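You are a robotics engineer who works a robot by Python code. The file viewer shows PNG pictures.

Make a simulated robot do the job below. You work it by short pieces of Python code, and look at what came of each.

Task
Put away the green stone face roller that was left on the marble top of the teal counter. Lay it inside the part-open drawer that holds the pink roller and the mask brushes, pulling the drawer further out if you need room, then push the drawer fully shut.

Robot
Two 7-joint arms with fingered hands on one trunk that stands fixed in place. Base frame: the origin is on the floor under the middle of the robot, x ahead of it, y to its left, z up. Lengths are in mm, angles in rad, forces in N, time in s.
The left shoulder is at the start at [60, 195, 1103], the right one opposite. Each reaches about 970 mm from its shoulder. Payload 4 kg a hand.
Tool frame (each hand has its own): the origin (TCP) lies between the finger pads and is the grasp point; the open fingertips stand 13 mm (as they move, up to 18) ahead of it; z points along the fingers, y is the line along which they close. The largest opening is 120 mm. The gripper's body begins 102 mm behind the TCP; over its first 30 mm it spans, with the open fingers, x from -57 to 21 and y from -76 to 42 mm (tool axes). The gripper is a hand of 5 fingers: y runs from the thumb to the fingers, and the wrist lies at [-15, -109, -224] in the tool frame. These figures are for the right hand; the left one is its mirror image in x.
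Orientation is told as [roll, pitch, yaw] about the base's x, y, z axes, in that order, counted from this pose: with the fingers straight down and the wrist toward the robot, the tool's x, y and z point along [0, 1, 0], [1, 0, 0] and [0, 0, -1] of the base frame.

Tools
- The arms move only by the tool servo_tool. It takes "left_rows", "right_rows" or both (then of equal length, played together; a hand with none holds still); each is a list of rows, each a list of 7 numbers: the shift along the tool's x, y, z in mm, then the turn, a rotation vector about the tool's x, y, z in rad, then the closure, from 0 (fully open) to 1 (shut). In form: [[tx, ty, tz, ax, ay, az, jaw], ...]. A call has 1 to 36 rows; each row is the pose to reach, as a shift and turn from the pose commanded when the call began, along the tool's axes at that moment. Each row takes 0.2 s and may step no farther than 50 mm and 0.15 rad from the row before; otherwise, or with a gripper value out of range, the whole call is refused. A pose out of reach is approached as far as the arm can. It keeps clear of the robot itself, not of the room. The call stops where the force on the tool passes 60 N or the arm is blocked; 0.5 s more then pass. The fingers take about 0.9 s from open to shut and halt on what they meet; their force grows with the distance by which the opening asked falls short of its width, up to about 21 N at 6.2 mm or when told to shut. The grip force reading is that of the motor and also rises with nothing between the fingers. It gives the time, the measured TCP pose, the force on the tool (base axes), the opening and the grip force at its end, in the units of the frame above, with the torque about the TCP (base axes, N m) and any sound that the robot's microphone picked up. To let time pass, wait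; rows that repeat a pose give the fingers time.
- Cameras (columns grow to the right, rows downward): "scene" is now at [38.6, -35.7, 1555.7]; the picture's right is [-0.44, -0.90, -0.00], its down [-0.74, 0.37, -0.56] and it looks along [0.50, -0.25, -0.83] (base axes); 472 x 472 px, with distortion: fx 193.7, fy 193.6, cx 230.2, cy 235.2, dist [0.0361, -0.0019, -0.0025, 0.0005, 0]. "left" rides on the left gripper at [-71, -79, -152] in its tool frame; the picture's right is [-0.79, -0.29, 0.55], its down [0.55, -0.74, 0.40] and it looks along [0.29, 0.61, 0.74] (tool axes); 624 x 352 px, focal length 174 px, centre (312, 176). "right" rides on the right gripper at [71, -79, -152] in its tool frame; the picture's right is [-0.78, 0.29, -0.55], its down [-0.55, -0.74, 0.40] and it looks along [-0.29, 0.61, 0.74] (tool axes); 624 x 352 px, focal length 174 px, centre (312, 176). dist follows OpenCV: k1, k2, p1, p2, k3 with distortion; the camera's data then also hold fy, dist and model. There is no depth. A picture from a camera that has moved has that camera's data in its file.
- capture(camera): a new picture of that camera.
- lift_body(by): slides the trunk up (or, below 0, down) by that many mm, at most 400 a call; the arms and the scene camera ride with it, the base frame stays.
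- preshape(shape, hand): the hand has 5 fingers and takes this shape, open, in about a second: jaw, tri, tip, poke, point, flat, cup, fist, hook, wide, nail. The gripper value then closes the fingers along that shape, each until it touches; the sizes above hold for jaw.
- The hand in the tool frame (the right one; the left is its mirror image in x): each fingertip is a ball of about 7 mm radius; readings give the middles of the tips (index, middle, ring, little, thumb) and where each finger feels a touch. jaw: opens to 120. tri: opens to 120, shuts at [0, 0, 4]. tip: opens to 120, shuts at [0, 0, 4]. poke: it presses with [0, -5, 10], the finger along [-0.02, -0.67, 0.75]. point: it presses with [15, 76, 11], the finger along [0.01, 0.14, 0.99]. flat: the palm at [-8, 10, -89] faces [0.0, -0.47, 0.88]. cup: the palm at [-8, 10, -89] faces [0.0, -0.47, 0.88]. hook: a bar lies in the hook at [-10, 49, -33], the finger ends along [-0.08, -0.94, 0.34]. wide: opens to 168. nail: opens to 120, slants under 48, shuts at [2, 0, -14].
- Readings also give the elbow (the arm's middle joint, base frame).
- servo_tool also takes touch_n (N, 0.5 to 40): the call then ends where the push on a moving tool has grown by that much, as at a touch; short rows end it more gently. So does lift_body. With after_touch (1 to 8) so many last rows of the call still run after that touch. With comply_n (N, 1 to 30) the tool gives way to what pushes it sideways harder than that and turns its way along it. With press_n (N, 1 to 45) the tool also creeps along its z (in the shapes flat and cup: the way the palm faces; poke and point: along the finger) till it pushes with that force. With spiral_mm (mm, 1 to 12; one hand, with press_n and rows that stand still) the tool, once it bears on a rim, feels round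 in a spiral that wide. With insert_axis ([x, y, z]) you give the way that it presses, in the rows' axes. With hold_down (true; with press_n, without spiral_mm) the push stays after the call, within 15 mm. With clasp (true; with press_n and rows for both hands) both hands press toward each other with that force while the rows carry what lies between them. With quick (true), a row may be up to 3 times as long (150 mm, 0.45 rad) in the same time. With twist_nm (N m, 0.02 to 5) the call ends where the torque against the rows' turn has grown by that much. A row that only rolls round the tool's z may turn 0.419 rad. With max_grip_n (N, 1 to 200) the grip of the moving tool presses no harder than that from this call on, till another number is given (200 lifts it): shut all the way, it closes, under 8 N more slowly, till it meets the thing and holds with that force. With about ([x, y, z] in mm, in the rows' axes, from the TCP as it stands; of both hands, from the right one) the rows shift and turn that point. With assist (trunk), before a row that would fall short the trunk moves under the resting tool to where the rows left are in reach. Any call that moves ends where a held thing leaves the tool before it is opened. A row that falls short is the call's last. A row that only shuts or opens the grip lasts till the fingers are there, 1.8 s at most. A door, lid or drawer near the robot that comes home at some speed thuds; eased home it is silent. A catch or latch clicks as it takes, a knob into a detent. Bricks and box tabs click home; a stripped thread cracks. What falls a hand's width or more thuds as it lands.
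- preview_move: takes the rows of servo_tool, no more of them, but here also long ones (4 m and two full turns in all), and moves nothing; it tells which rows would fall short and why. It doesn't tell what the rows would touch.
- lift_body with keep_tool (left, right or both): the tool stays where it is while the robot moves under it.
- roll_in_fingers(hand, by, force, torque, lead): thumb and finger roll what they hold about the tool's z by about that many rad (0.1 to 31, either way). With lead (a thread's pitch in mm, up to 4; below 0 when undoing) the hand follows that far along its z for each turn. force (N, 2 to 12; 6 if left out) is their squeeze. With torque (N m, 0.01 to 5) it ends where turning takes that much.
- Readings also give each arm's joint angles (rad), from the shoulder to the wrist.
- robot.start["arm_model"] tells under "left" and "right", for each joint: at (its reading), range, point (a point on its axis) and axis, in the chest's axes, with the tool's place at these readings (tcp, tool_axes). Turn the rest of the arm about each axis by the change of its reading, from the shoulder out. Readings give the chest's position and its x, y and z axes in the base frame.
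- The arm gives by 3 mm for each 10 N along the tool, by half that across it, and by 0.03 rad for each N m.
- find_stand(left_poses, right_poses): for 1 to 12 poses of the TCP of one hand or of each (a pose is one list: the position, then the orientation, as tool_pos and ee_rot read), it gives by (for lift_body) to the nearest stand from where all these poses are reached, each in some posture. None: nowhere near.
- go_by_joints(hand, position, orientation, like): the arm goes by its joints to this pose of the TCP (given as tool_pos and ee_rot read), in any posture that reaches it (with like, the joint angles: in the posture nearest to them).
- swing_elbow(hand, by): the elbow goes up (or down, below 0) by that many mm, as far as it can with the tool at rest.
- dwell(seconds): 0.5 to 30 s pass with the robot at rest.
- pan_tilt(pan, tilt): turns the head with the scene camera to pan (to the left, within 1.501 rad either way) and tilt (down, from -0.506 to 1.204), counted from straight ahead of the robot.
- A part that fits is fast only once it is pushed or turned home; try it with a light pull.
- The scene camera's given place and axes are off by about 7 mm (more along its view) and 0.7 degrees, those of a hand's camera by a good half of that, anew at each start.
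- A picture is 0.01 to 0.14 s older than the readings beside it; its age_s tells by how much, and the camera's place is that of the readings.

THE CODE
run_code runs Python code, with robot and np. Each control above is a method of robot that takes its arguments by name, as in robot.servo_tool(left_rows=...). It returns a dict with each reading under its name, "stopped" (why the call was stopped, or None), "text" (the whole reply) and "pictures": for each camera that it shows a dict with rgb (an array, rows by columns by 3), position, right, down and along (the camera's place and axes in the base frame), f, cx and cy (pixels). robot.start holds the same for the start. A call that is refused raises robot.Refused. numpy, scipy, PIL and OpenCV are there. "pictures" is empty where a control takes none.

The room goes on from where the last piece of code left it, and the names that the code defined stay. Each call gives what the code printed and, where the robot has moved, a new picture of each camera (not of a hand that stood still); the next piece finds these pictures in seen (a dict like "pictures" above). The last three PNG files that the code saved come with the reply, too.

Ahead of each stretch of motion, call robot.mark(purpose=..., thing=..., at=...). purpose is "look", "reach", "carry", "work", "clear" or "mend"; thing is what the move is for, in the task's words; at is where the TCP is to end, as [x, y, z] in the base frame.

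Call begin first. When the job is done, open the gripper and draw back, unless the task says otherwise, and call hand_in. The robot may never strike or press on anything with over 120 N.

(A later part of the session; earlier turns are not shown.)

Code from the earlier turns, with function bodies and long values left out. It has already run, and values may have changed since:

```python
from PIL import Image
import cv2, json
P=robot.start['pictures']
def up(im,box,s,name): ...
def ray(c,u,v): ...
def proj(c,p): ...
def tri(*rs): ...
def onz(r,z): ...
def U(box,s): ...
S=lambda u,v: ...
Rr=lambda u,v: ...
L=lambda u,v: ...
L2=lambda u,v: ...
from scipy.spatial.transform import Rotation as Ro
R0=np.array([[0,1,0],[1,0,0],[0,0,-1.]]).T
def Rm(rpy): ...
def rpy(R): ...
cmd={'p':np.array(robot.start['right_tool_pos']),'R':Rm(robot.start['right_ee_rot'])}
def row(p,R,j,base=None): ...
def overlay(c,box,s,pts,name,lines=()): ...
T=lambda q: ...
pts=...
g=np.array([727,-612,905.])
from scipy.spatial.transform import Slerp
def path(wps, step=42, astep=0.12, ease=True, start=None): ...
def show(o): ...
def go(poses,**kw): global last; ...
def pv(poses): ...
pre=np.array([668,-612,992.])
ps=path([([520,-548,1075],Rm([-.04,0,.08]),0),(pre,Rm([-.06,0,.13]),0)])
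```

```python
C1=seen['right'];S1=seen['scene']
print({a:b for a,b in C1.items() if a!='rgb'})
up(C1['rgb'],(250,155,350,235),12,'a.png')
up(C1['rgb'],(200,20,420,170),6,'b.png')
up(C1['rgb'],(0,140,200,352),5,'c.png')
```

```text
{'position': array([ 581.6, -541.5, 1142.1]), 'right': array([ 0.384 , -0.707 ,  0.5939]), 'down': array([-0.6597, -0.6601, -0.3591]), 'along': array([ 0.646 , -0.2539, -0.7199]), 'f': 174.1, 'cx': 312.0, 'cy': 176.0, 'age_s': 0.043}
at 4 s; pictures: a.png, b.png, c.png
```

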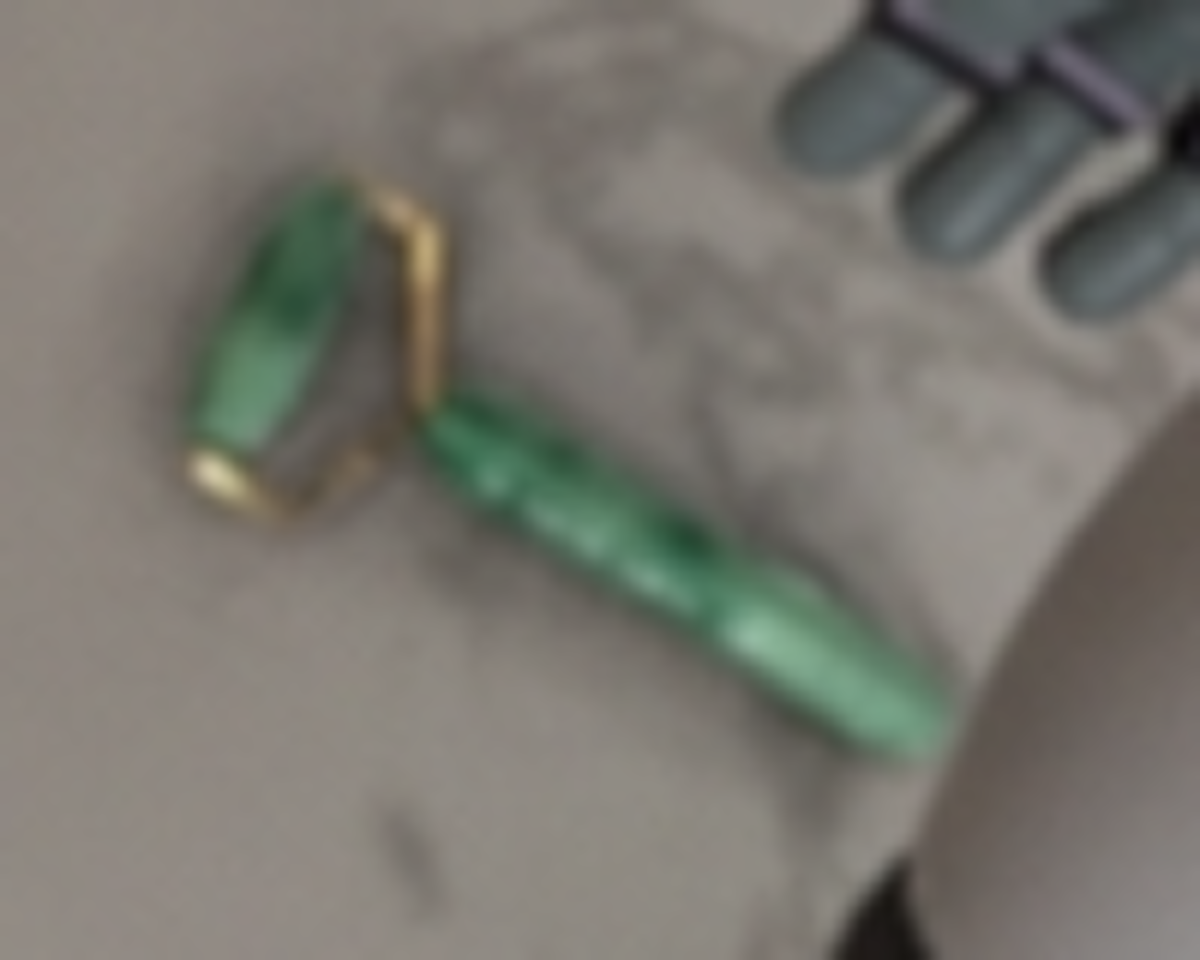

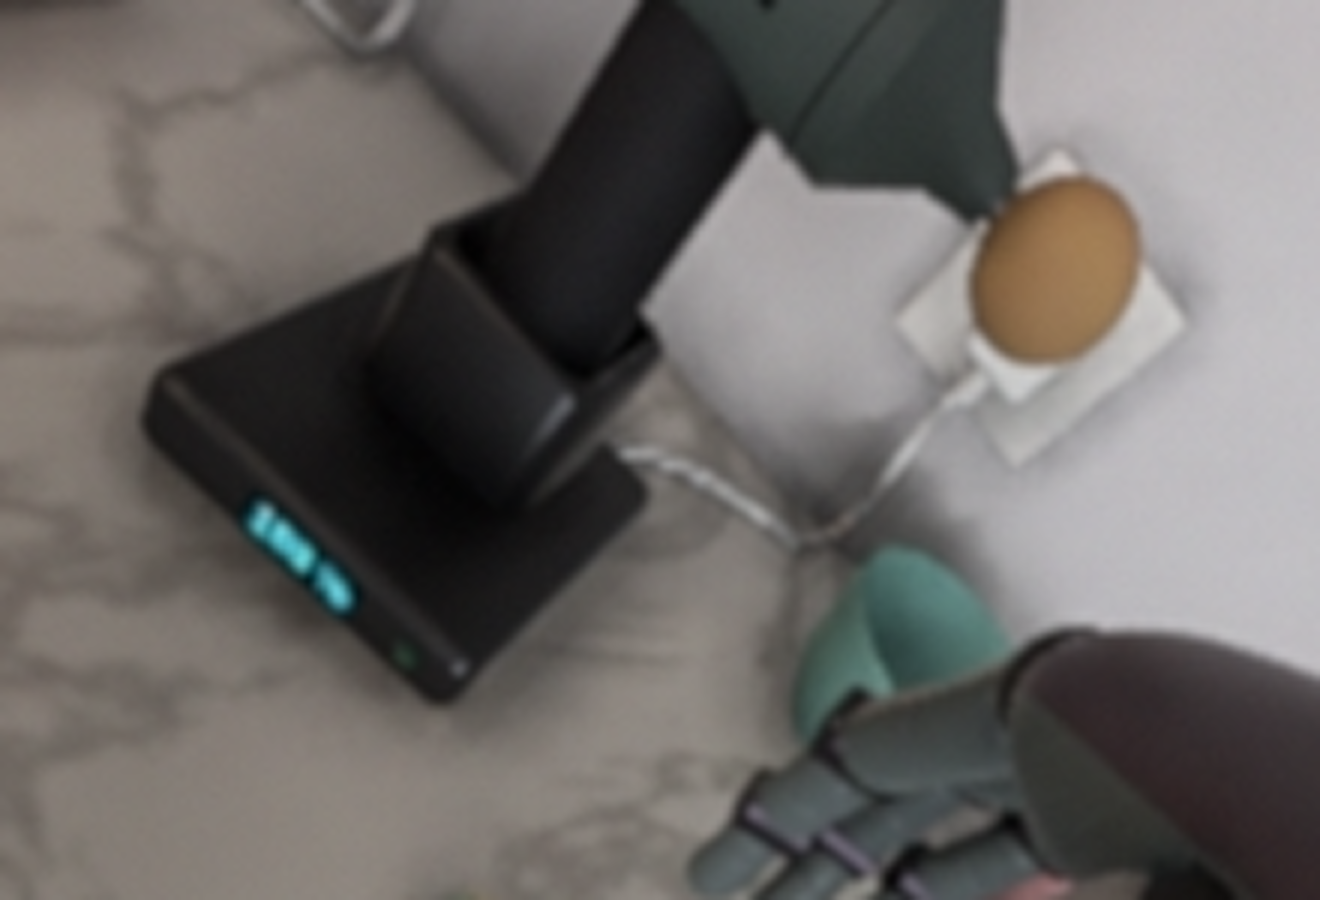

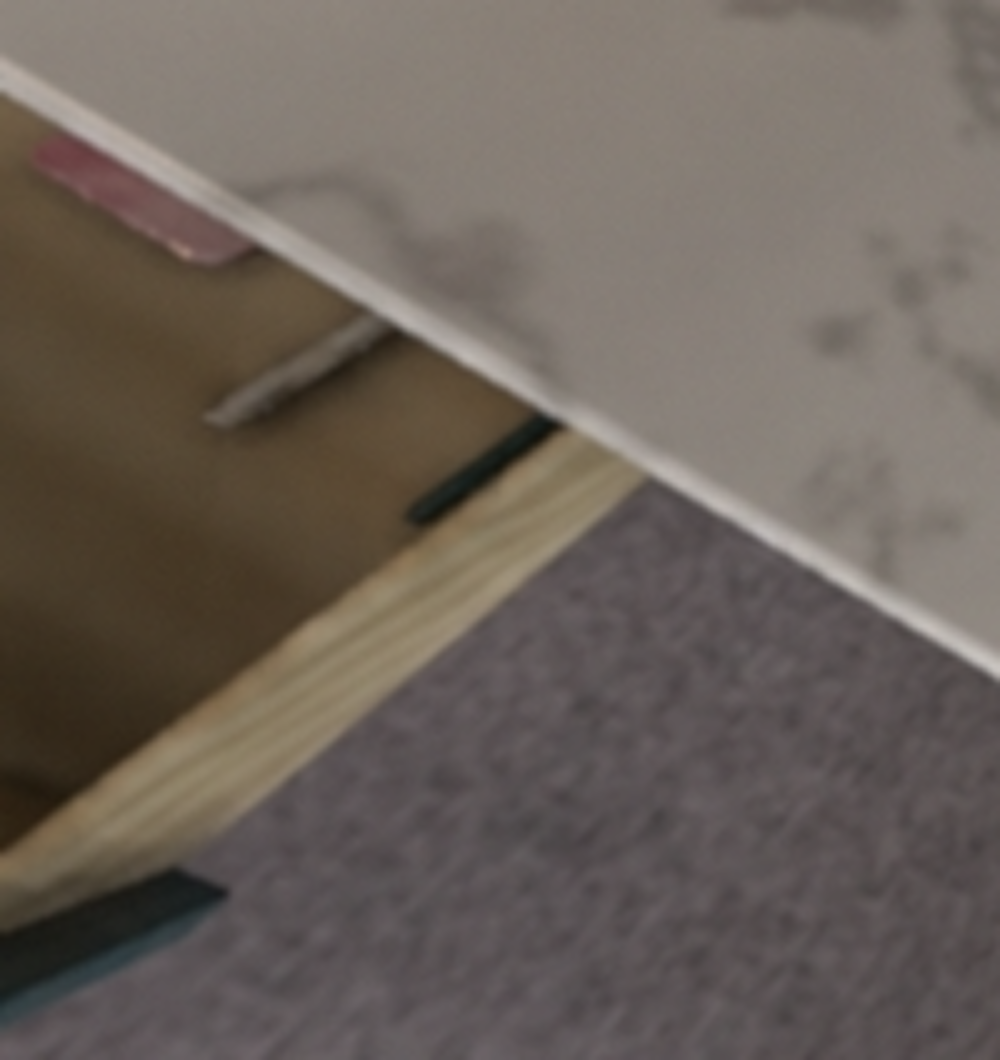

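```python
A=lambda u,v:ray(C1,*U((250,155),12)(u,v));B=lambda u,v:ray(C1,*U((200,20),6)(u,v));Cc=lambda u,v:ray(C1,*U((0,140),5)(u,v))
print('dock corner',tri(B(146,428),Rr(1003,297),L2(722,177)),tri(B(146,428),Rr(1003,297)))
print('dock corner R',tri(B(440,706),Rr(1086,362)))
print('display',tri(B(300,557),Rr(1048,326),L2(860,72)))
print('ball',tri(B(1056,270),Rr(1259,226),S(299,132)))
print('head',tri(A(280,320),S(382,427)),'neck',tri(A(430,420),S(403,415)))
for z in (898,903,908):
    print(z,'head',onz(A(280,320),z+1),onz(A(335,190),z+1),onz(A(220,460),z+1),'neck',onz(A(435,420),z),'mid',onz(A(700,585),z),'end',onz(A(935,730),z),'w',onz(A(690,520),z),onz(A(640,610),z))
print('brush dark',tri(Cc(412,518),Rr(727,620),L(742,432)),'white',tri(Cc(210,420),Rr(664,586),L(625,487)))
print('front TR outer',tri(Cc(228,892),Rr(752,718)))
Tm=lambda o,q:np.array(o['right_tool_pos'])+Rm(o['right_ee_rot'])@np.array(q,float)
overlay(C1,(260,135,380,305),6,[(Tm(last,t),'') for t in last['right_fingertips']],'a.png')
```

```text
dock corner (array([ 808.9, -415.2,  893.4]), [1.0, 1.4, 1.2]) (array([ 811.9, -414.5,  891.5]), [0.6, 0.6])
dock corner R (array([ 813.6, -522.7,  891.6]), [3.0, 3.0])
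display (array([ 800.4, -468.2,  906.6]), [2.9, 4.0, 2.3])
ball (array([ 894.5, -563. , 1070.8]), [1.8, 2.0, 1.8])
head (array([ 738.6, -576. ,  887.9]), [1.7, 1.7]) neck (array([ 743.4, -601.6,  887.7]), [0.8, 0.8])
898 head [ 733.5 -573.8  899. ] [ 755.5 -568.7  899. ] [ 711.8 -578.7  899. ] neck [ 738.1 -599.5  898. ] mid [ 746.4 -646.7  898. ] end [ 754.8 -693.5  898. ] w [ 754.  -640.4  898. ] [ 736.4 -640.2  898. ]
903 head [ 730.4 -573.1  904. ] [ 752.  -568.1  904. ] [ 709.1 -578.   904. ] neck [ 734.9 -598.3  903. ] mid [ 743.  -644.6  903. ] end [ 751.2 -690.4  903. ] w [ 750.4 -638.3  903. ] [ 733.2 -638.2  903. ]
908 head [ 727.3 -572.5  909. ] [ 748.4 -567.5  909. ] [ 706.4 -577.2  909. ] neck [ 731.7 -597.1  908. ] mid [ 739.6 -642.4  908. ] end [ 747.7 -687.3  908. ] w [ 746.9 -636.3  908. ] [ 730.  -636.2  908. ]
brush dark (array([ 533.4, -380.4,  527.5]), [5.1, 3.7, 7.1]) white (array([ 530.8, -305.5,  527.8]), [4.8, 3.4, 7.0])
front TR outer (array([ 440.2, -452.7,  571.7]), [2.7, 2.7])
at 4 s; pictures: a.png
```

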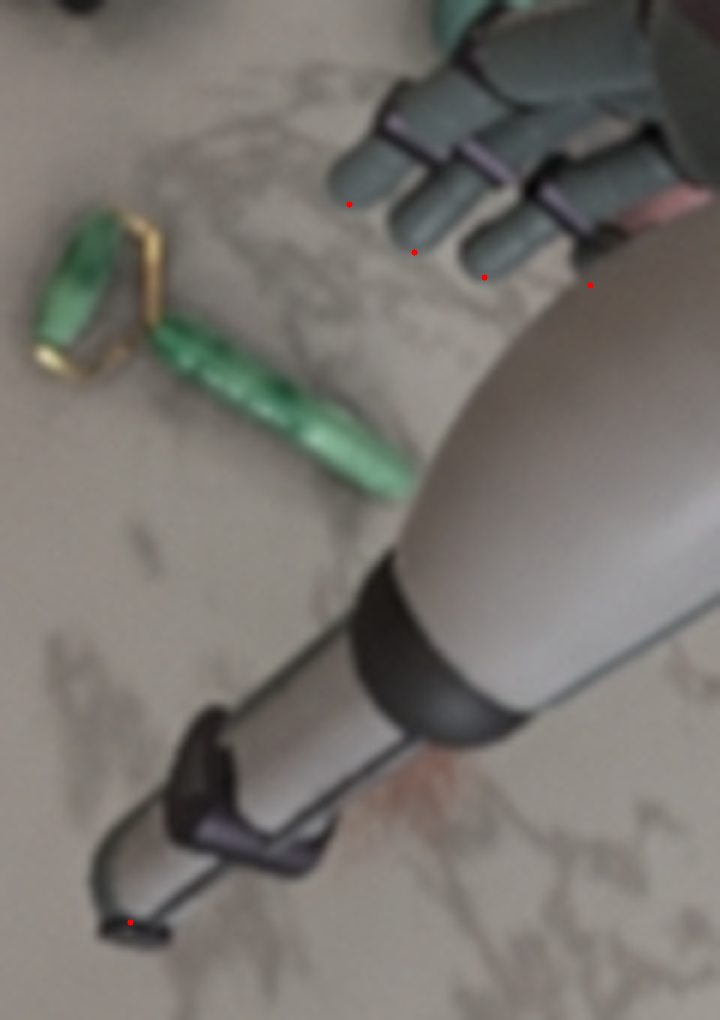

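```python
def corr(c):
    c=dict(c);c['position']=np.array(c['position'])+5.3*np.array(c['down'])-1.0*np.array(c['right']);return c
g=np.array([736,-624,905.]);sh=np.array([62,-196,1103])
for r in ([-.06,0,.17],[-.12,-.05,.1],[-.12,-.07,.12],[-.1,-.08,.14],[-.14,-.08,.14]):
    R=Rm(r);w=g+R@[-15,-109,-224]
    tips=np.array([[6,14.5,5],[-11,14.5,5],[-27,15,0],[0,-15,4]])@R.T
    print(r,np.linalg.norm(w-sh).round(),'axis',R[:,0].round(3),'tipz',tips[:,2].round(1),robot.preview_move(right_rows=[row(g+[0,0,25],R,.7),row(g,R,.7)])['text'][:60])
```

```text
[-0.06, 0, 0.17] 723.0 axis [-0.169  0.984 -0.06 ] tipz [-5.4 -4.3  1.6 -4. ] every row is in reach
right fingertips at the last pose, as 
[-0.12, -0.05, 0.1] 700.0 axis [-0.093  0.988 -0.12 ] tipz [-5.  -2.9  4.  -4.7] every row is in reach
right fingertips at the last pose, as 
[-0.12, -0.07, 0.12] 698.0 axis [-0.111  0.987 -0.119] tipz [-4.7 -2.6  4.3 -5. ] every row is in reach
right fingertips at the last pose, as 
[-0.1, -0.08, 0.14] 702.0 axis [-0.131  0.986 -0.1  ] tipz [-4.4 -2.7  3.9 -5.2] every row is in reach
right fingertips at the last pose, as 
[-0.14, -0.08, 0.14] 695.0 axis [-0.127  0.982 -0.139] tipz [-4.6 -2.2  5.  -5.1] every row is in reach
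right fingertips at the last pose, as
at 4 s; pictures: scene
```

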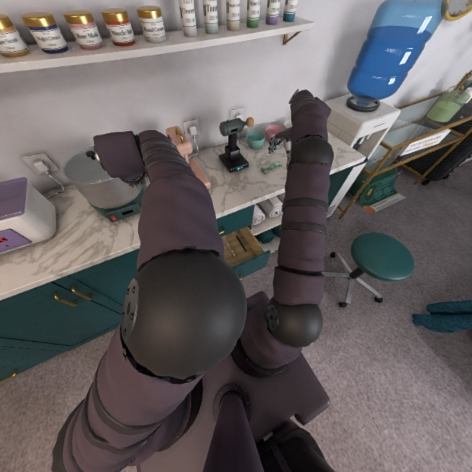

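```python
Rg=Rm([-.1,-.055,.145])
g=np.array([735,-624,903.])
ps=path([(g+[-8,2,48],Rg,.6),(g+[0,0,24],Rg,.68)],step=28)
o=go(ps)
C2=robot.capture(camera='right')['pictures']['right']
overlay(corr(C2),(230,140,380,290),7,[(Tm(last,t),'') for t in last['right_fingertips']]+[([727,-576,900],'head'),([732,-601.5,899],'neck'),([748.4,-694,899],'end'),([735.6,-624,899],'g')],'a.png')
```

```text
time: 5.7
right_tool_pos: [735.4, -623.8, 929.1]
right_ee_rot: [-0.1, -0.052, 0.147]
right_contact_force: [-0.7, -0.5, 0.2]
right_torque: [0.01, -0.02, 0.02]
right_opening: 38.1
right_grasp_force: 0.3
right_shape: jaw
right_fingertips: [[6.1, 22.3, 4.1], [-10.7, 24.4, 4.6], [-27.4, 27.3, 0.4], [-42.1, 30.3, -14.7], [0.3, -27.9, 3.6]]
right_joint angles: [0.469, 1.122, -0.339, 0.326, 0.485, 0.962, -0.929]
right_elbow: [349.7, -388.0, 1160.8]
right joints allow a turn about the tool's z of: [1.571, 0.0]
trunk travel left (down, up): [-525.0, 65.0]
chest position: [2.4, -2.7, 1102.4]
chest axes: [[1.0, 0.0, -0.0021], [0.0, 1.0, 0.0019], [0.0021, -0.0019, 1.0]]
head pan, tilt: [-0.459, 0.976]
at 6 s; pictures: scene, right, a.png
```

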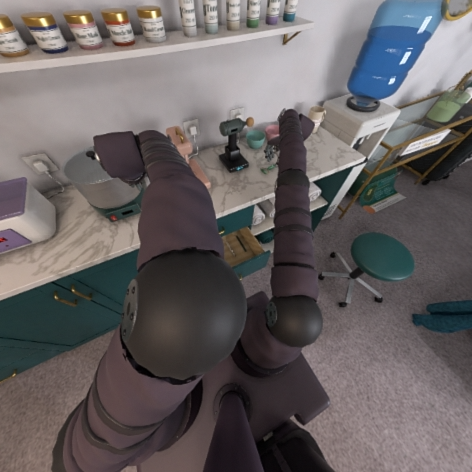

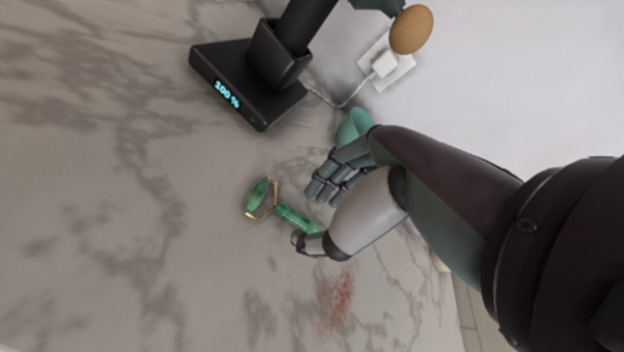

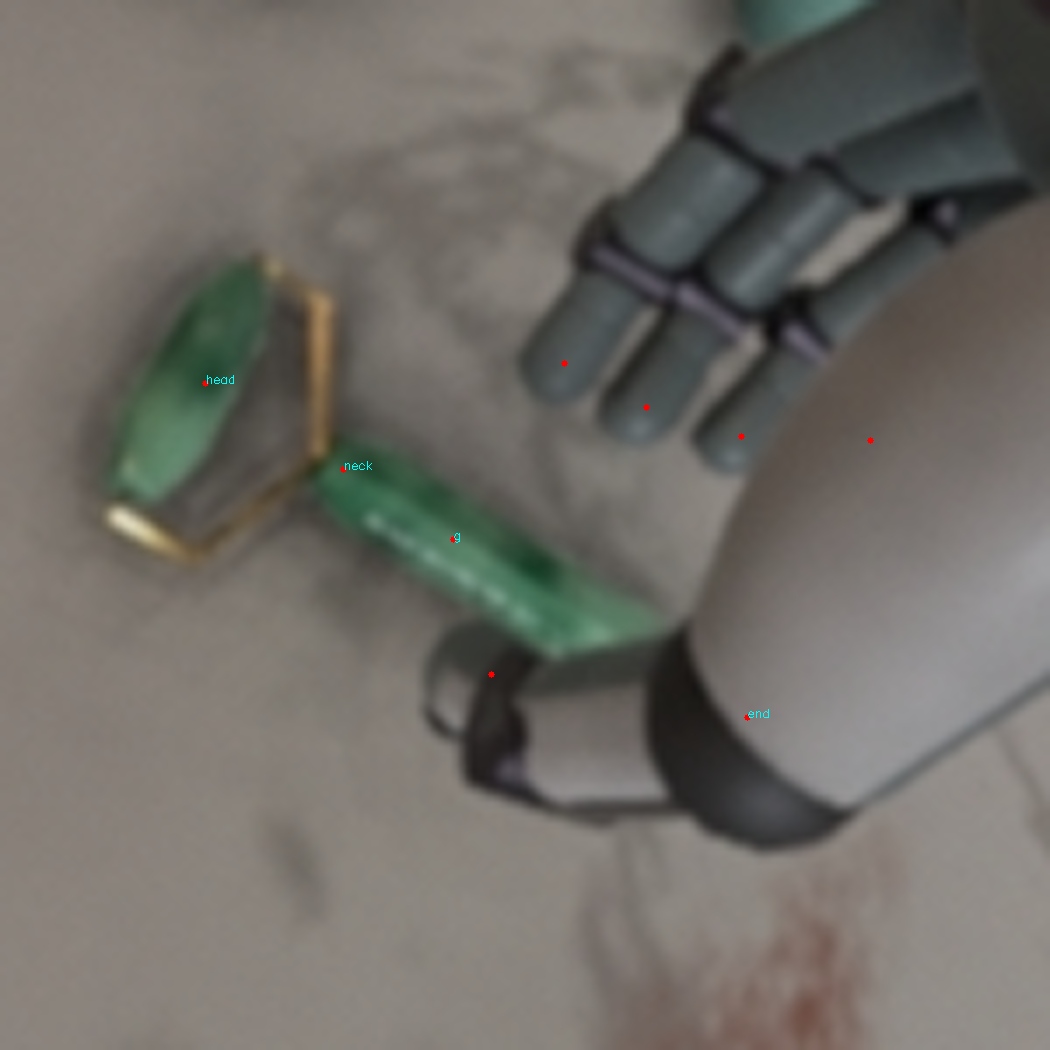

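```python
ps=[(np.array([735,-624.5,z]),Rg,.68) for z in (921,915,911,908,906,904,902,900,898,896)]
o=go(ps,touch_n=2.5)
```

```text
time: 8.9
right_tool_pos: [735.6, -623.3, 897.9]
right_ee_rot: [-0.1, -0.052, 0.147]
right_contact_force: [-0.7, 0.3, 0.2]
right_torque: [0.03, -0.01, 0.0]
right_opening: 37.8
right_grasp_force: 0.0
right_shape: jaw
right_fingertips: [[5.7, 26.1, 4.7], [-10.8, 25.6, 4.1], [-27.4, 27.3, 0.4], [-42.1, 30.3, -14.7], [0.6, -27.3, 4.2]]
right_joint angles: [0.48, 1.143, -0.326, 0.365, 0.497, 0.906, -0.963]
right_elbow: [351.4, -388.8, 1154.4]
right joints allow a turn about the tool's z of: [1.745, 0.0]
trunk travel left (down, up): [-525.0, 65.0]
chest position: [2.4, -2.6, 1102.4]
chest axes: [[1.0, 0.0, -0.0021], [0.0, 1.0, 0.0018], [0.0021, -0.0018, 1.0]]
head pan, tilt: [-0.459, 0.976]
at 9 s; pictures: scene, right
```

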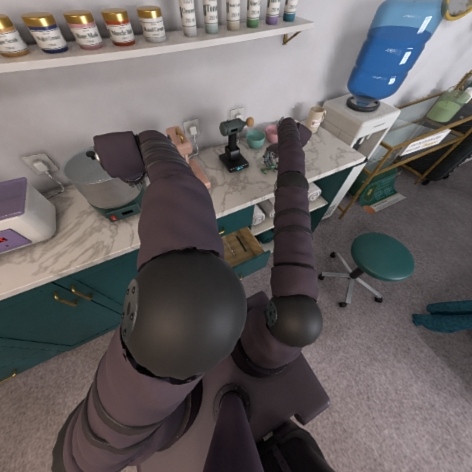

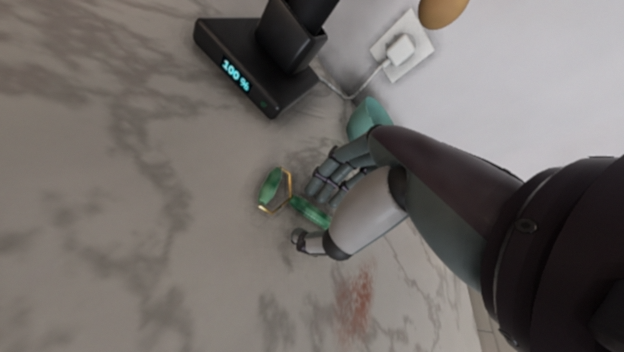

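```python
C3=seen['right']
overlay(corr(C3),(230,140,380,290),7,[(Tm(last,t),'') for t in last['right_fingertips']]+[([727,-576,900],'head'),([732,-601.5,899],'neck'),([748.4,-694,899],'end'),([735.6,-624,899],'g')],'a.png')
# match marble features between the hand views to get the top's height
def matches(Ca,Cb,s=3):
    sift=cv2.SIFT_create(contrastThreshold=.008)
    out=[]
    im=[cv2.resize(cv2.cvtColor(c['rgb'],cv2.COLOR_RGB2GRAY),None,fx=s,fy=s,interpolation=cv2.INTER_CUBIC) for c in (Ca,Cb)]
    k=[sift.detectAndCompute(i,None) for i in im]
    for m,n in cv2.BFMatcher().knnMatch(k[0][1],k[1][1],k=2):
        if m.distance<.75*n.distance:
            a=(np.array(k[0][0][m.queryIdx].pt)+.5)/s-.5;b=(np.array(k[1][0][m.trainIdx].pt)+.5)/s-.5
            if np.linalg.norm(a-b)<3: continue
            p,e=tri(ray(corr(Ca),*a),ray(corr(Cb),*b))
            if e[0]<1.5: out.append(p)
    return np.array(out)
for a,b in ((C1,C3),(C1,C2)):
    M=matches(a,b);M=M[(M[:,2]>860)&(M[:,2]<905)&(M[:,0]<800)]
    print(len(M),np.median(M[:,2]));print(M[:25])
```

```text
66 872.0
[[ 711.4 -403.1  872.3]
 [ 711.4 -403.1  872.3]
 [ 735.6 -387.6  870.6]
 [ 730.3 -392.7  871.8]
 [ 692.5 -436.6  869.7]
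 [ 722.5 -409.8  870.9]
 [ 742.9 -390.6  872.3]
 [ 748.9 -387.2  872.4]
 [ 756.4 -384.6  872. ]
 [ 727.3 -417.1  870.4]
 [ 694.1 -451.9  869.3]
 [ 706.7 -440.5  870.8]
 [ 629.4 -515.9  876.1]
 [ 629.4 -515.9  876.1]
 [ 747.6 -402.2  872.7]
 [ 763.4 -391.   872.3]
 [ 733.3 -419.9  870.9]
 [ 728.3 -427.2  870.1]
 [ 623.1 -531.2  877. ]
 [ 698.8 -461.   872. ]
 [ 746.3 -417.9  871.5]
 [ 639.1 -519.   880.4]
 [ 719.8 -445.3  871.4]
 [ 698.5 -468.1  871.9]
 [ 771.2 -402.3  869.7]]
112 886.1
[[ 687.2 -401.1  885.3]
 [ 662.5 -435.7  883.6]
 [ 668.9 -442.7  886.1]
 [ 676.3 -438.1  887.3]
 [ 704.7 -410.4  886.2]
 [ 704.7 -410.4  886.2]
 [ 727.5 -395.7  884.2]
 [ 722.5 -400.8  885.7]
 [ 755.4 -368.2  883.9]
 [ 686.3 -442.7  884.9]
 [ 742.8 -388.5  886.1]
 [ 733.1 -400.   887.8]
 [ 740.8 -394.9  885.2]
 [ 734.3 -405.2  886.2]
 [ 748.1 -392.2  884.3]
 [ 776.6 -365.1  883.2]
 [ 704.2 -436.4  892. ]
 [ 704.2 -436.4  892. ]
 [ 726.1 -416.5  887.7]
 [ 720.5 -423.2  882.9]
 [ 644.8 -497.6  888. ]
 [ 687.7 -457.4  885. ]
 [ 628.  -516.   886.3]
 [ 628.  -516.   886.3]
 [ 738.3 -410.2  887.2]]
at 9 s; pictures: a.png
```

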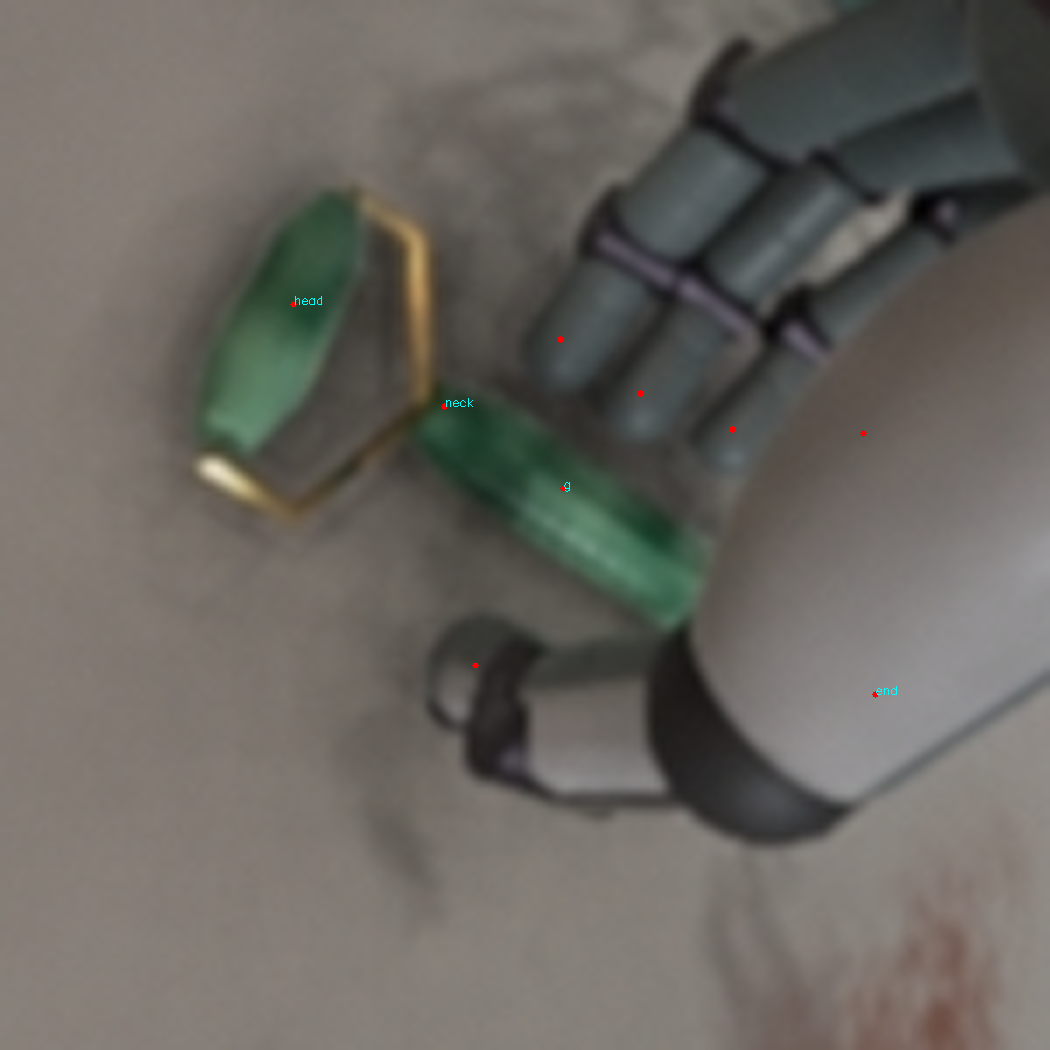

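```python
D2=lambda u,v:ray(corr(C2),*U((230,140),7)(u,v));D3=lambda u,v:ray(corr(C3),*U((230,140),7)(u,v));A1=lambda u,v:ray(corr(C1),*U((250,155),12)(u,v))
print('fork root',tri(A1(425,410),D2(320,460),D3(422,402)),tri(A1(425,410),D2(320,460)))
print('fork c1',tri(A1(430,232),D2(322,298),D3(413,237)))
print('fork c2',tri(A1(280,515),D2(195,557),D3(292,515)))
print(C3['position'],C3['along'],C2['position'],C2['along'])
ps=[(np.array([735.5,-624.5,z]),Rg,.68) for z in (894.5,893,891.5,890,888.5,887,885.5,884)]
o=go(ps,touch_n=2.5)
```

```text
fork root (array([ 734.9, -600.2,  892.8]), [1.2, 1.1, 0.5]) (array([ 731.8, -598.7,  898.3]), [1.1, 1.1])
fork c1 (array([ 773.2, -588.5,  873.3]), [1.5, 2.0, 0.8])
fork c2 (array([ 704.8, -591.1,  900.3]), [0.4, 1.0, 1.1])
[ 637.5 -552.3 1035.7] [ 0.6934 -0.2619 -0.6713] [ 636.1 -550.4 1068.1] [ 0.6933 -0.2602 -0.672 ]
time: 10.6
right_tool_pos: [737.1, -624.3, 895.1]
right_ee_rot: [-0.1, -0.051, 0.147]
right_contact_force: [-0.8, -0.4, 2.0]
right_torque: [0.03, 0.03, -0.01]
right_opening: 37.9
right_grasp_force: 0.0
right_shape: jaw
right_fingertips: [[5.7, 26.1, 4.7], [-10.8, 25.6, 4.1], [-27.4, 27.3, 0.4], [-42.1, 30.3, -14.7], [0.1, -27.8, 4.0]]
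right_touch: [-, -, -, -, [4.8, -30.8, 13.2]]
right_joint angles: [0.483, 1.157, -0.323, 0.346, 0.492, 0.911, -0.96]
right_elbow: [352.9, -389.6, 1148.0]
right joints allow a turn about the tool's z of: [1.571, 0.0]
trunk travel left (down, up): [-525.0, 65.0]
chest position: [2.3, -2.6, 1102.4]
chest axes: [[1.0, 0.0, -0.002], [0.0, 1.0, 0.0018], [0.002, -0.0018, 1.0]]
head pan, tilt: [-0.459, 0.976]
stopped in row 6 (right hand): the force on the tool changed by as much as was asked; the commanded pose now lies on the row's line, as far along as the tool got
at 11 s; pictures: scene, right
```

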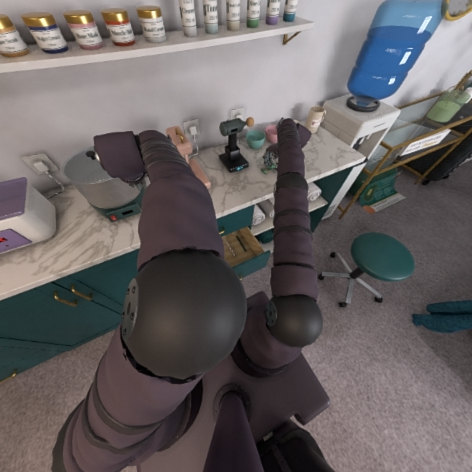

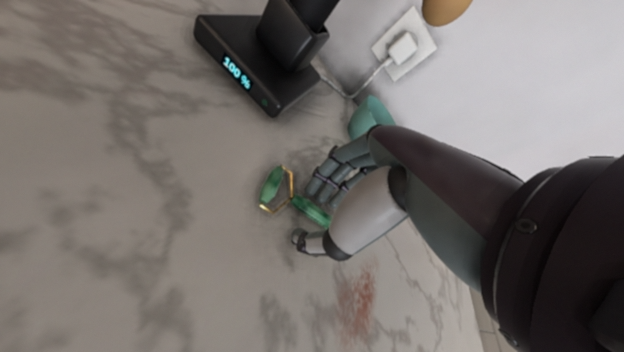

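```python
C4=seen['right']
Rn=Rm(last['right_ee_rot']);pn=np.array(last['right_tool_pos'])
overlay(corr(C4),(250,155,350,265),10,[(Tm(last,t),'') for t in last['right_fingertips']]+[(Tm(last,[x,0,7]),str(x)) for x in (20,0,-20)],'a.png')
for z in (888,891):
  for nm,r in (('C3 root',D3(422,402)),('C3 mid',D3(570,505)),('C3 far',D3(690,590)),('C2 root',D2(320,460)),('C2 mid',D2(455,543)),('C1 root',A1(425,410)),('C1 end',A1(935,730))):
    p=onz(r,z);print(z,nm,p,(Rn.T@(p-pn)).round(1))
```

```text
888 C3 root [ 737.9 -602.1  888. ] [22.5  3.7  5.1]
888 C3 mid [ 742.4 -632.   888. ] [-7.6  3.7  8.1]
888 C3 far [ 746.3 -659.1  888. ] [-34.9   3.6  10.8]
888 C2 root [ 736.9 -600.5  888. ] [24.2  2.9  4.9]
888 C2 mid [ 742.  -629.3  888. ] [-4.9  3.7  7.8]
888 C1 root [ 739.2 -602.   888. ] [22.4  5.   5.2]
888 C1 end [ 756.2 -700.9  888. ] [-77.4   7.3  15.3]
891 C3 root [ 735.7 -601.1  891. ] [23.5  1.8  1.9]
891 C3 mid [ 740.2 -630.4  891. ] [-6.   2.   4.8]
891 C3 far [ 744. -657.  891.] [-32.8   1.8   7.5]
891 C2 root [ 735.2 -599.7  891. ] [24.9  1.5  1.7]
891 C2 mid [ 740.2 -628.   891. ] [-3.7  2.3  4.6]
891 C1 root [ 737.3 -601.3  891. ] [23.   3.4  2. ]
891 C1 end [ 754.1 -699.1  891. ] [-75.7   5.6  12. ]
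at 11 s; pictures: a.png
```

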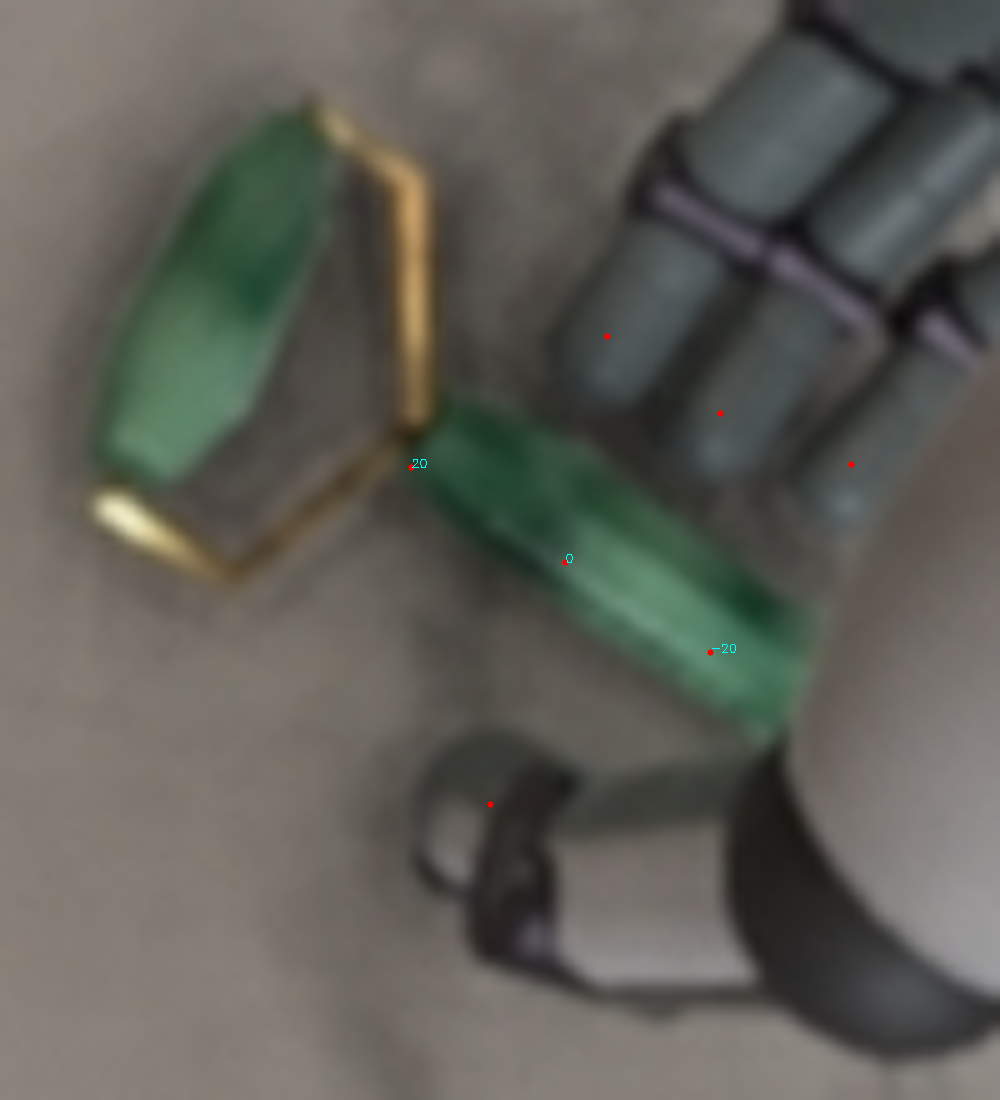

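```python
Rg2=Rm([-.09,-.03,.155])
p1=np.array([739,-624,894.0])
ps=[(p1+[-.8,0,.3],Rm([-.095,-.04,.15]),.76),(p1,Rg2,.84),(p1+[0,0,-.5],Rg2,.92),(p1+[0,0,-.5],Rg2,1.),(p1+[0,0,-.5],Rg2,1.)]
o=go(ps,max_grip_n=12)
C5=robot.capture(camera='right')['pictures']['right']
overlay(corr(C5),(250,155,350,265),10,[(Tm(last,t),'') for t in last['right_fingertips']],'a.png')
```

```text
time: 13.3
right_tool_pos: [737.2, -622.4, 894.5]
right_ee_rot: [-0.092, -0.036, 0.154]
right_contact_force: [-0.5, 0.3, 0.0]
right_mean force: [-0.15, -0.31, 0.62]
right_torque: [0.01, -0.02, 0.03]
right_opening: 15.5
right_grasp_force: 11.5
right_shape: jaw
right_fingertips: [[6.2, 16.7, 4.7], [-11.3, 16.0, 4.4], [-28.0, 12.8, 0.3], [-42.2, 14.0, -14.9], [-0.1, -9.5, 3.8]]
right_touch: [[5.2, 11.0, 4.2], [-10.1, 11.1, 5.6], [-31.4, 9.2, 5.7], -, [-0.2, -4.0, 2.6]]
right_joint angles: [0.529, 1.264, -0.169, 0.147, 0.316, 1.0, -0.897]
right_elbow: [356.9, -390.0, 1116.9]
right joints allow a turn about the tool's z of: [0.0, 0.0]
trunk travel left (down, up): [-534.0, 56.0]
chest position: [1.9, -2.3, 1111.9]
chest axes: [[1.0, 0.0, -0.0021], [0.0, 1.0, 0.0019], [0.0021, -0.0019, 1.0]]
head pan, tilt: [-0.459, 0.976]
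at 13 s; pictures: scene, right, a.png
```

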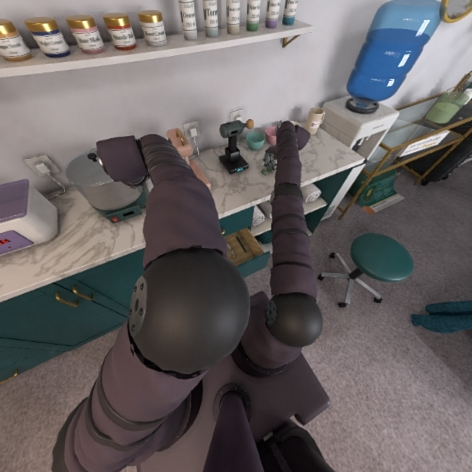

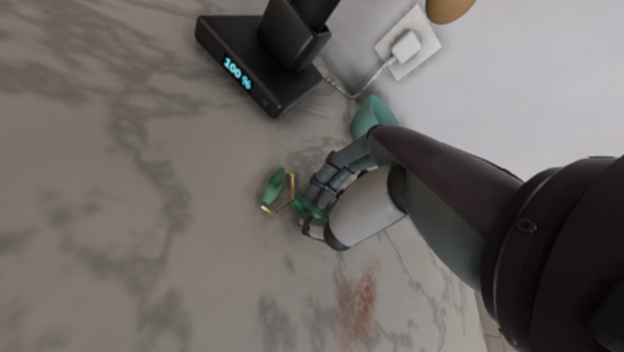

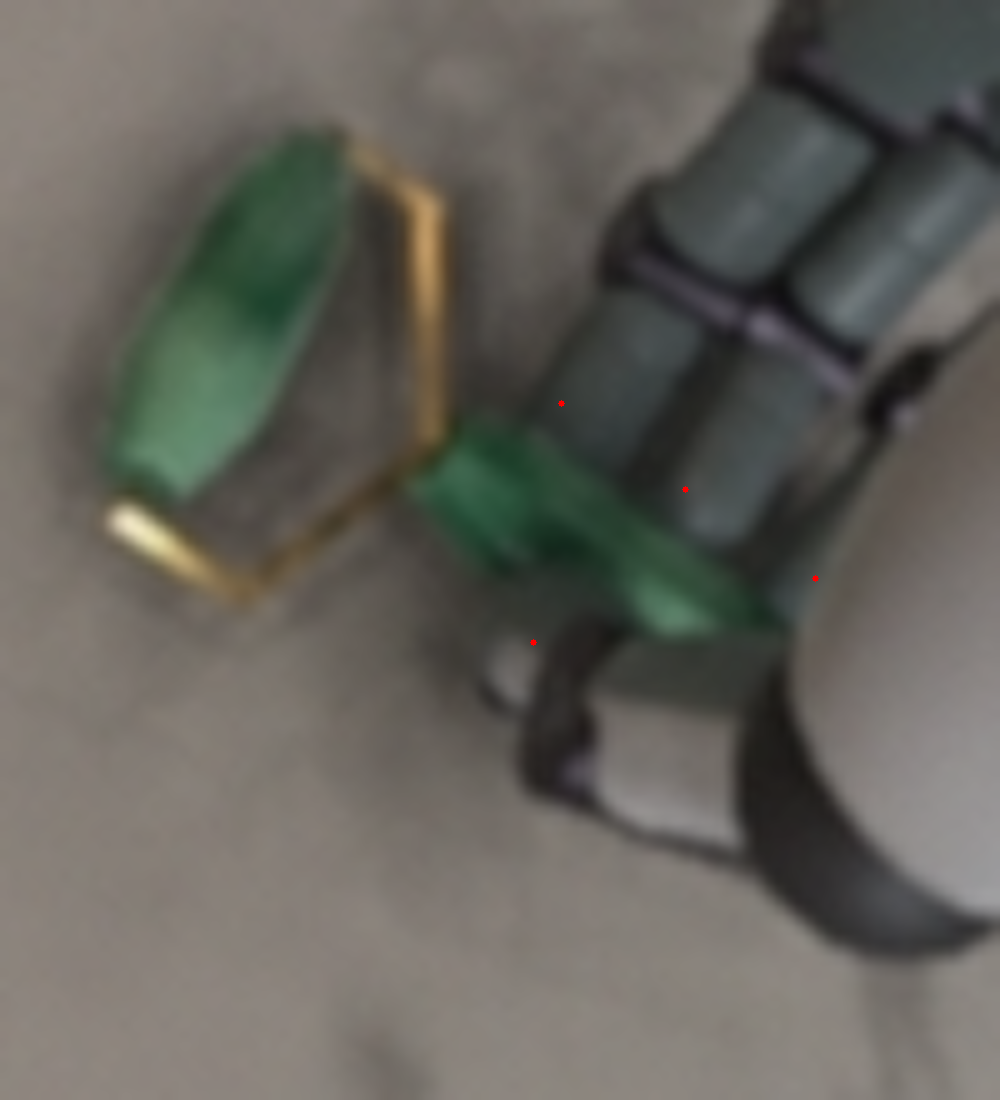

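```python
wp=[([730,-620,912],Rg2,1),([700,-600,935],Rm([-.08,-.02,.14]),1),([500,-430,940],Rm([-.03,.05,.04]),1),([462,-310,880],Rm([0,.12,0]),1)]
ps=path(wp,step=36)
ps2=path([([462,-100,740],Rm([0,.17,0]),1),([490,-75,535],Rm([0,.17,0]),1)],start=dict(p=ps[-1][0],R=ps[-1][1],j=1))
pv(ps);pv(ps+ps2)
print([q[0].round() for q in ps])
```

```text
15 every row is in reach
right fingertips at the last pose, as now bent (base frame): [[477.0, -303.0, 871.0], [477.0, -320.0, 872.0], [474.0, -337.0, 876.0], [477.0, -351.0, 891.0], [452.0, -309.0, 876.0]]
28 every row is in reach
right fingertips at the last pose, as now bent (base frame): [[506.0, -69.0, 525.0], [506.0, -86.0, 526.0], [504.0, -103.0, 530.0], [508.0, -117.0, 545.0], [482.0, -75.0, 531.0]]
[array([ 732., -621.,  909.]), array([ 709., -606.,  928.]), array([ 683., -586.,  935.]), array([ 657., -563.,  936.]), array([ 631., -541.,  937.]), array([ 605., -519.,  937.]), array([ 578., -497.,  938.]), array([ 552., -474.,  939.]), array([ 526., -452.,  939.]), array([ 500., -430.,  940.]), array([ 491., -400.,  925.]), array([ 481., -371.,  910.]), array([ 472., -341.,  896.]), array([ 465., -320.,  885.]), array([ 462., -310.,  880.])]
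at 13 s; pictures: scene
```

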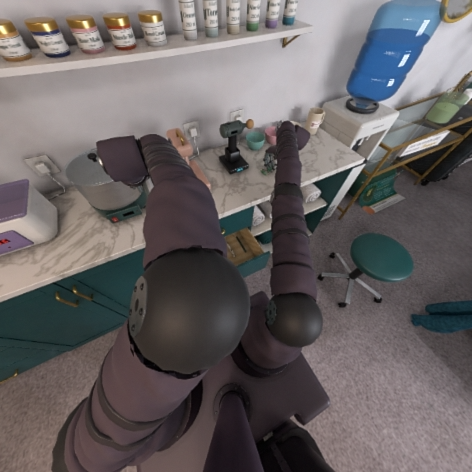

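```python
robot.mark(purpose='carry',thing='green stone face roller',at=[490,-75,537])
ps=[(np.array([737,-623,900.]),Rg2,1),(np.array([732,-620,909.]),Rg2,1),(np.array([722,-613,921.]),Rm([-.087,-.027,.15]),1),(np.array([706,-602,931.]),Rm([-.08,-.02,.14]),1),(np.array([690,-590,935.]),Rm([-.078,-.015,.135]),1)]
o=go(ps)
C6=robot.capture(camera='right')['pictures']['right']
overlay(corr(C6),(250,155,350,265),10,[(Tm(last,t),'') for t in last['right_fingertips']],'a.png')
```

```text
time: 15.7
right_tool_pos: [687.3, -589.8, 934.8]
right_ee_rot: [-0.077, -0.019, 0.139]
right_contact_force: [-0.7, 0.3, -0.3]
right_torque: [-0.01, 0.03, 0.01]
right_opening: 13.4
right_grasp_force: 11.8
right_shape: jaw
right_fingertips: [[7.0, 14.5, 3.3], [-11.0, 15.0, 4.0], [-27.0, 11.7, -0.5], [-42.2, 14.0, -14.9], [-0.1, -9.5, 3.8]]
right_touch: [[6.0, 11.3, 3.5], [-9.9, 11.2, 7.8], -, -, [0.9, -3.6, 4.6]]
right_joint angles: [0.38, 0.82, -0.304, 0.918, 0.466, 0.728, -1.03]
right_elbow: [318.2, -375.5, 1273.6]
right joints allow a turn about the tool's z of: [2.094, -0.524]
trunk travel left (down, up): [-534.0, 56.0]
chest position: [2.2, -0.7, 1110.5]
chest axes: [[1.0, 0.0, -0.002], [0.0, 1.0, 0.0018], [0.002, -0.0018, 1.0]]
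head pan, tilt: [-0.459, 0.976]
at 16 s; pictures: scene, right, a.png
```

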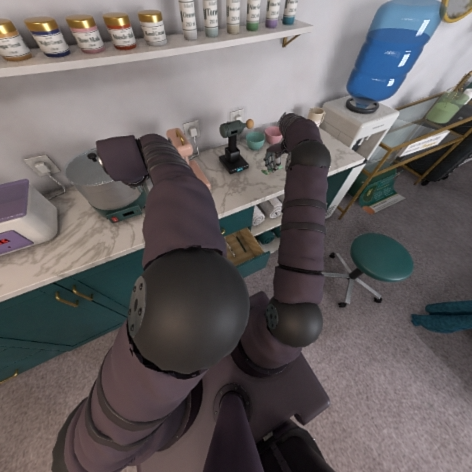

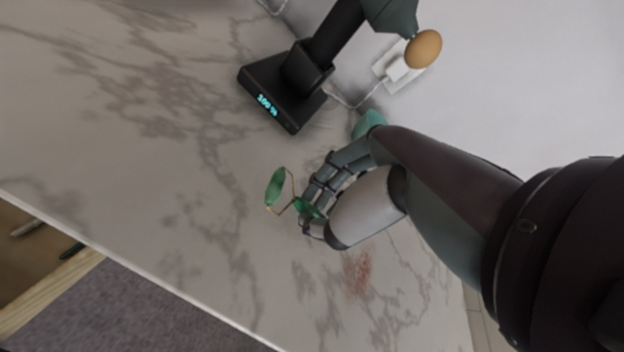

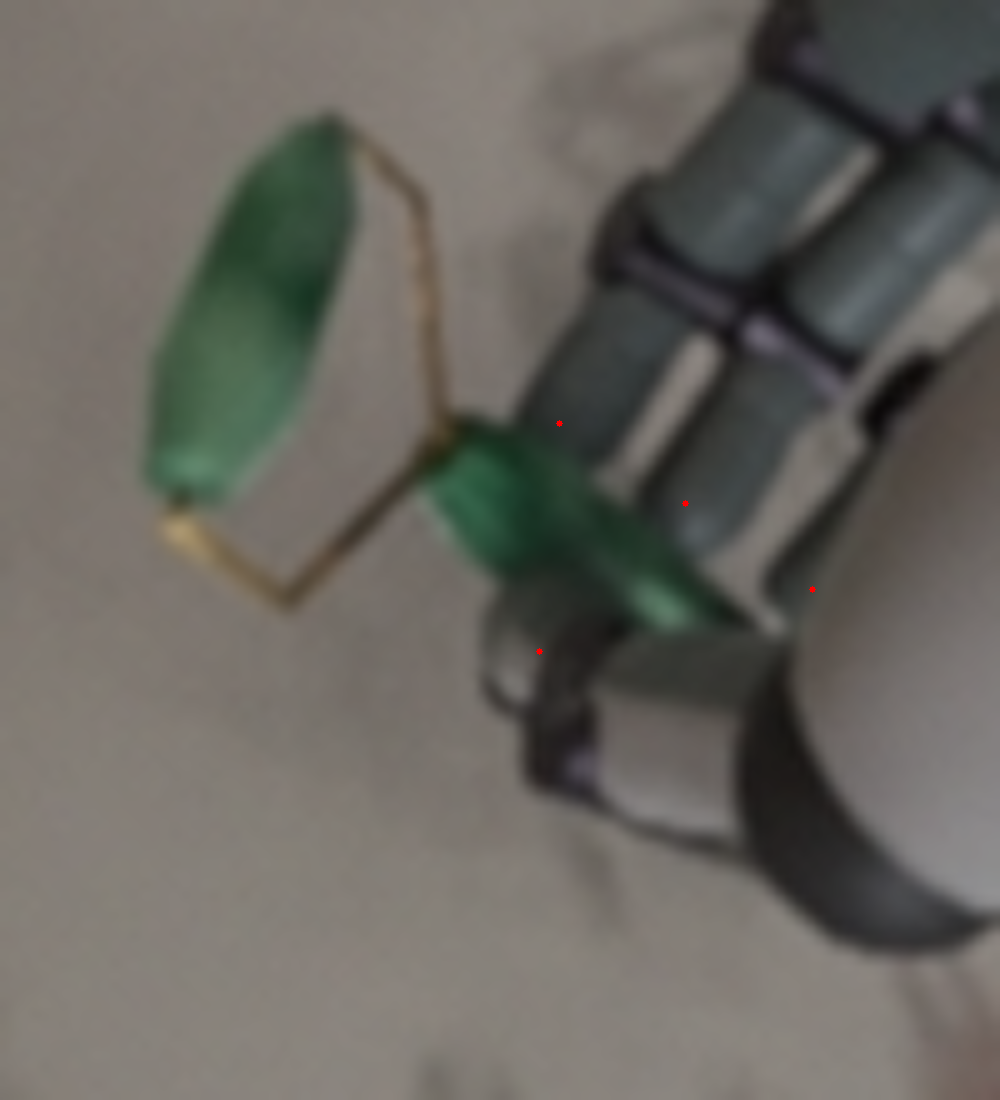

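```python
import time
time.sleep(1.5)
oc=robot.capture(camera='right');C7=oc['pictures']['right']
print(oc['text'][:1500])
overlay(corr(C7),(250,155,350,265),10,[],'a.png')
Sx=robot.capture(camera='scene')['pictures']['scene']
up(Sx['rgb'],(245,130,305,190),14,'b.png')
# nominal camera in the tool frame
def toolcam():
    r=np.array([-0.7856,0.2914,-0.5458]);d=np.array([-0.5492,-0.7348,0.3981]);a=np.array([-0.285,0.6125,0.7374])
    return corr(dict(position=np.array([71,-79,-152.]),right=r,down=d,along=a,f=174.1,cx=312.,cy=176.))
TC=toolcam();uu=U((250,155),10)
flat={'root':(430,455),'c1':(432,203),'c2':(245,597),'a1':(338,135),'a2':(115,515)}
now={'root':(445,435),'c1':(420,195),'c2':(288,603),'a1':(335,120),'a2':(172,525)}
# plane of the lying roller in the tool frame
Rn=Rm([-0.092,-0.036,0.154]);n=Rn.T@[0,0,1.]
mod={}
for k,v in flat.items():
    o_,d_=ray(TC,*uu(*v));t=((np.array([0,3.5,5.5])-o_)@n)/(d_@n);mod[k]=o_+t*d_;print(k,mod[k].round(1))
from scipy.optimize import least_squares
c0=np.array([3,3.5,5.])
def res(x):
    Rx=Ro.from_rotvec(x[:3]).as_matrix()
    return np.r_[np.concatenate([proj(TC,Rx@(mod[k]-c0)+c0+x[3:])-np.array(uu(*now[k])) for k in now]),x[3:]*.3]
s=least_squares(res,np.zeros(6));print(s.x.round(3),s.cost)
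Rx=Ro.from_rotvec(s.x[:3]).as_matrix()
for k,v in dict(head=(mod['a1']+mod['a2'])/2,end=np.array([-79,5,13.]),**mod).items(): print(k,(Rx@(v-c0)+c0+s.x[3:]).round(1))
```

```text
taken
root [19.9  2.6  3.6]
c1 [31.5 29.3  3.5]
c2 [ 31.4 -21.2   1.7]
a1 [44.4 28.9  2.3]
a2 [ 45.6 -21.1   0.4]
[ 0.072  0.139 -0.09   0.36   1.67   0.079] 1.2553318762225
head [44.3  2.3 -4.4]
end [-76.3  13.   24.7]
root [19.8  2.9  1.3]
c1 [33.7 28.5  1.3]
c2 [ 28.6 -21.5  -3.8]
a1 [46.2 27.2 -1.7]
a2 [ 42.5 -22.5  -7.1]
at 16 s; pictures: a.png, b.png
```

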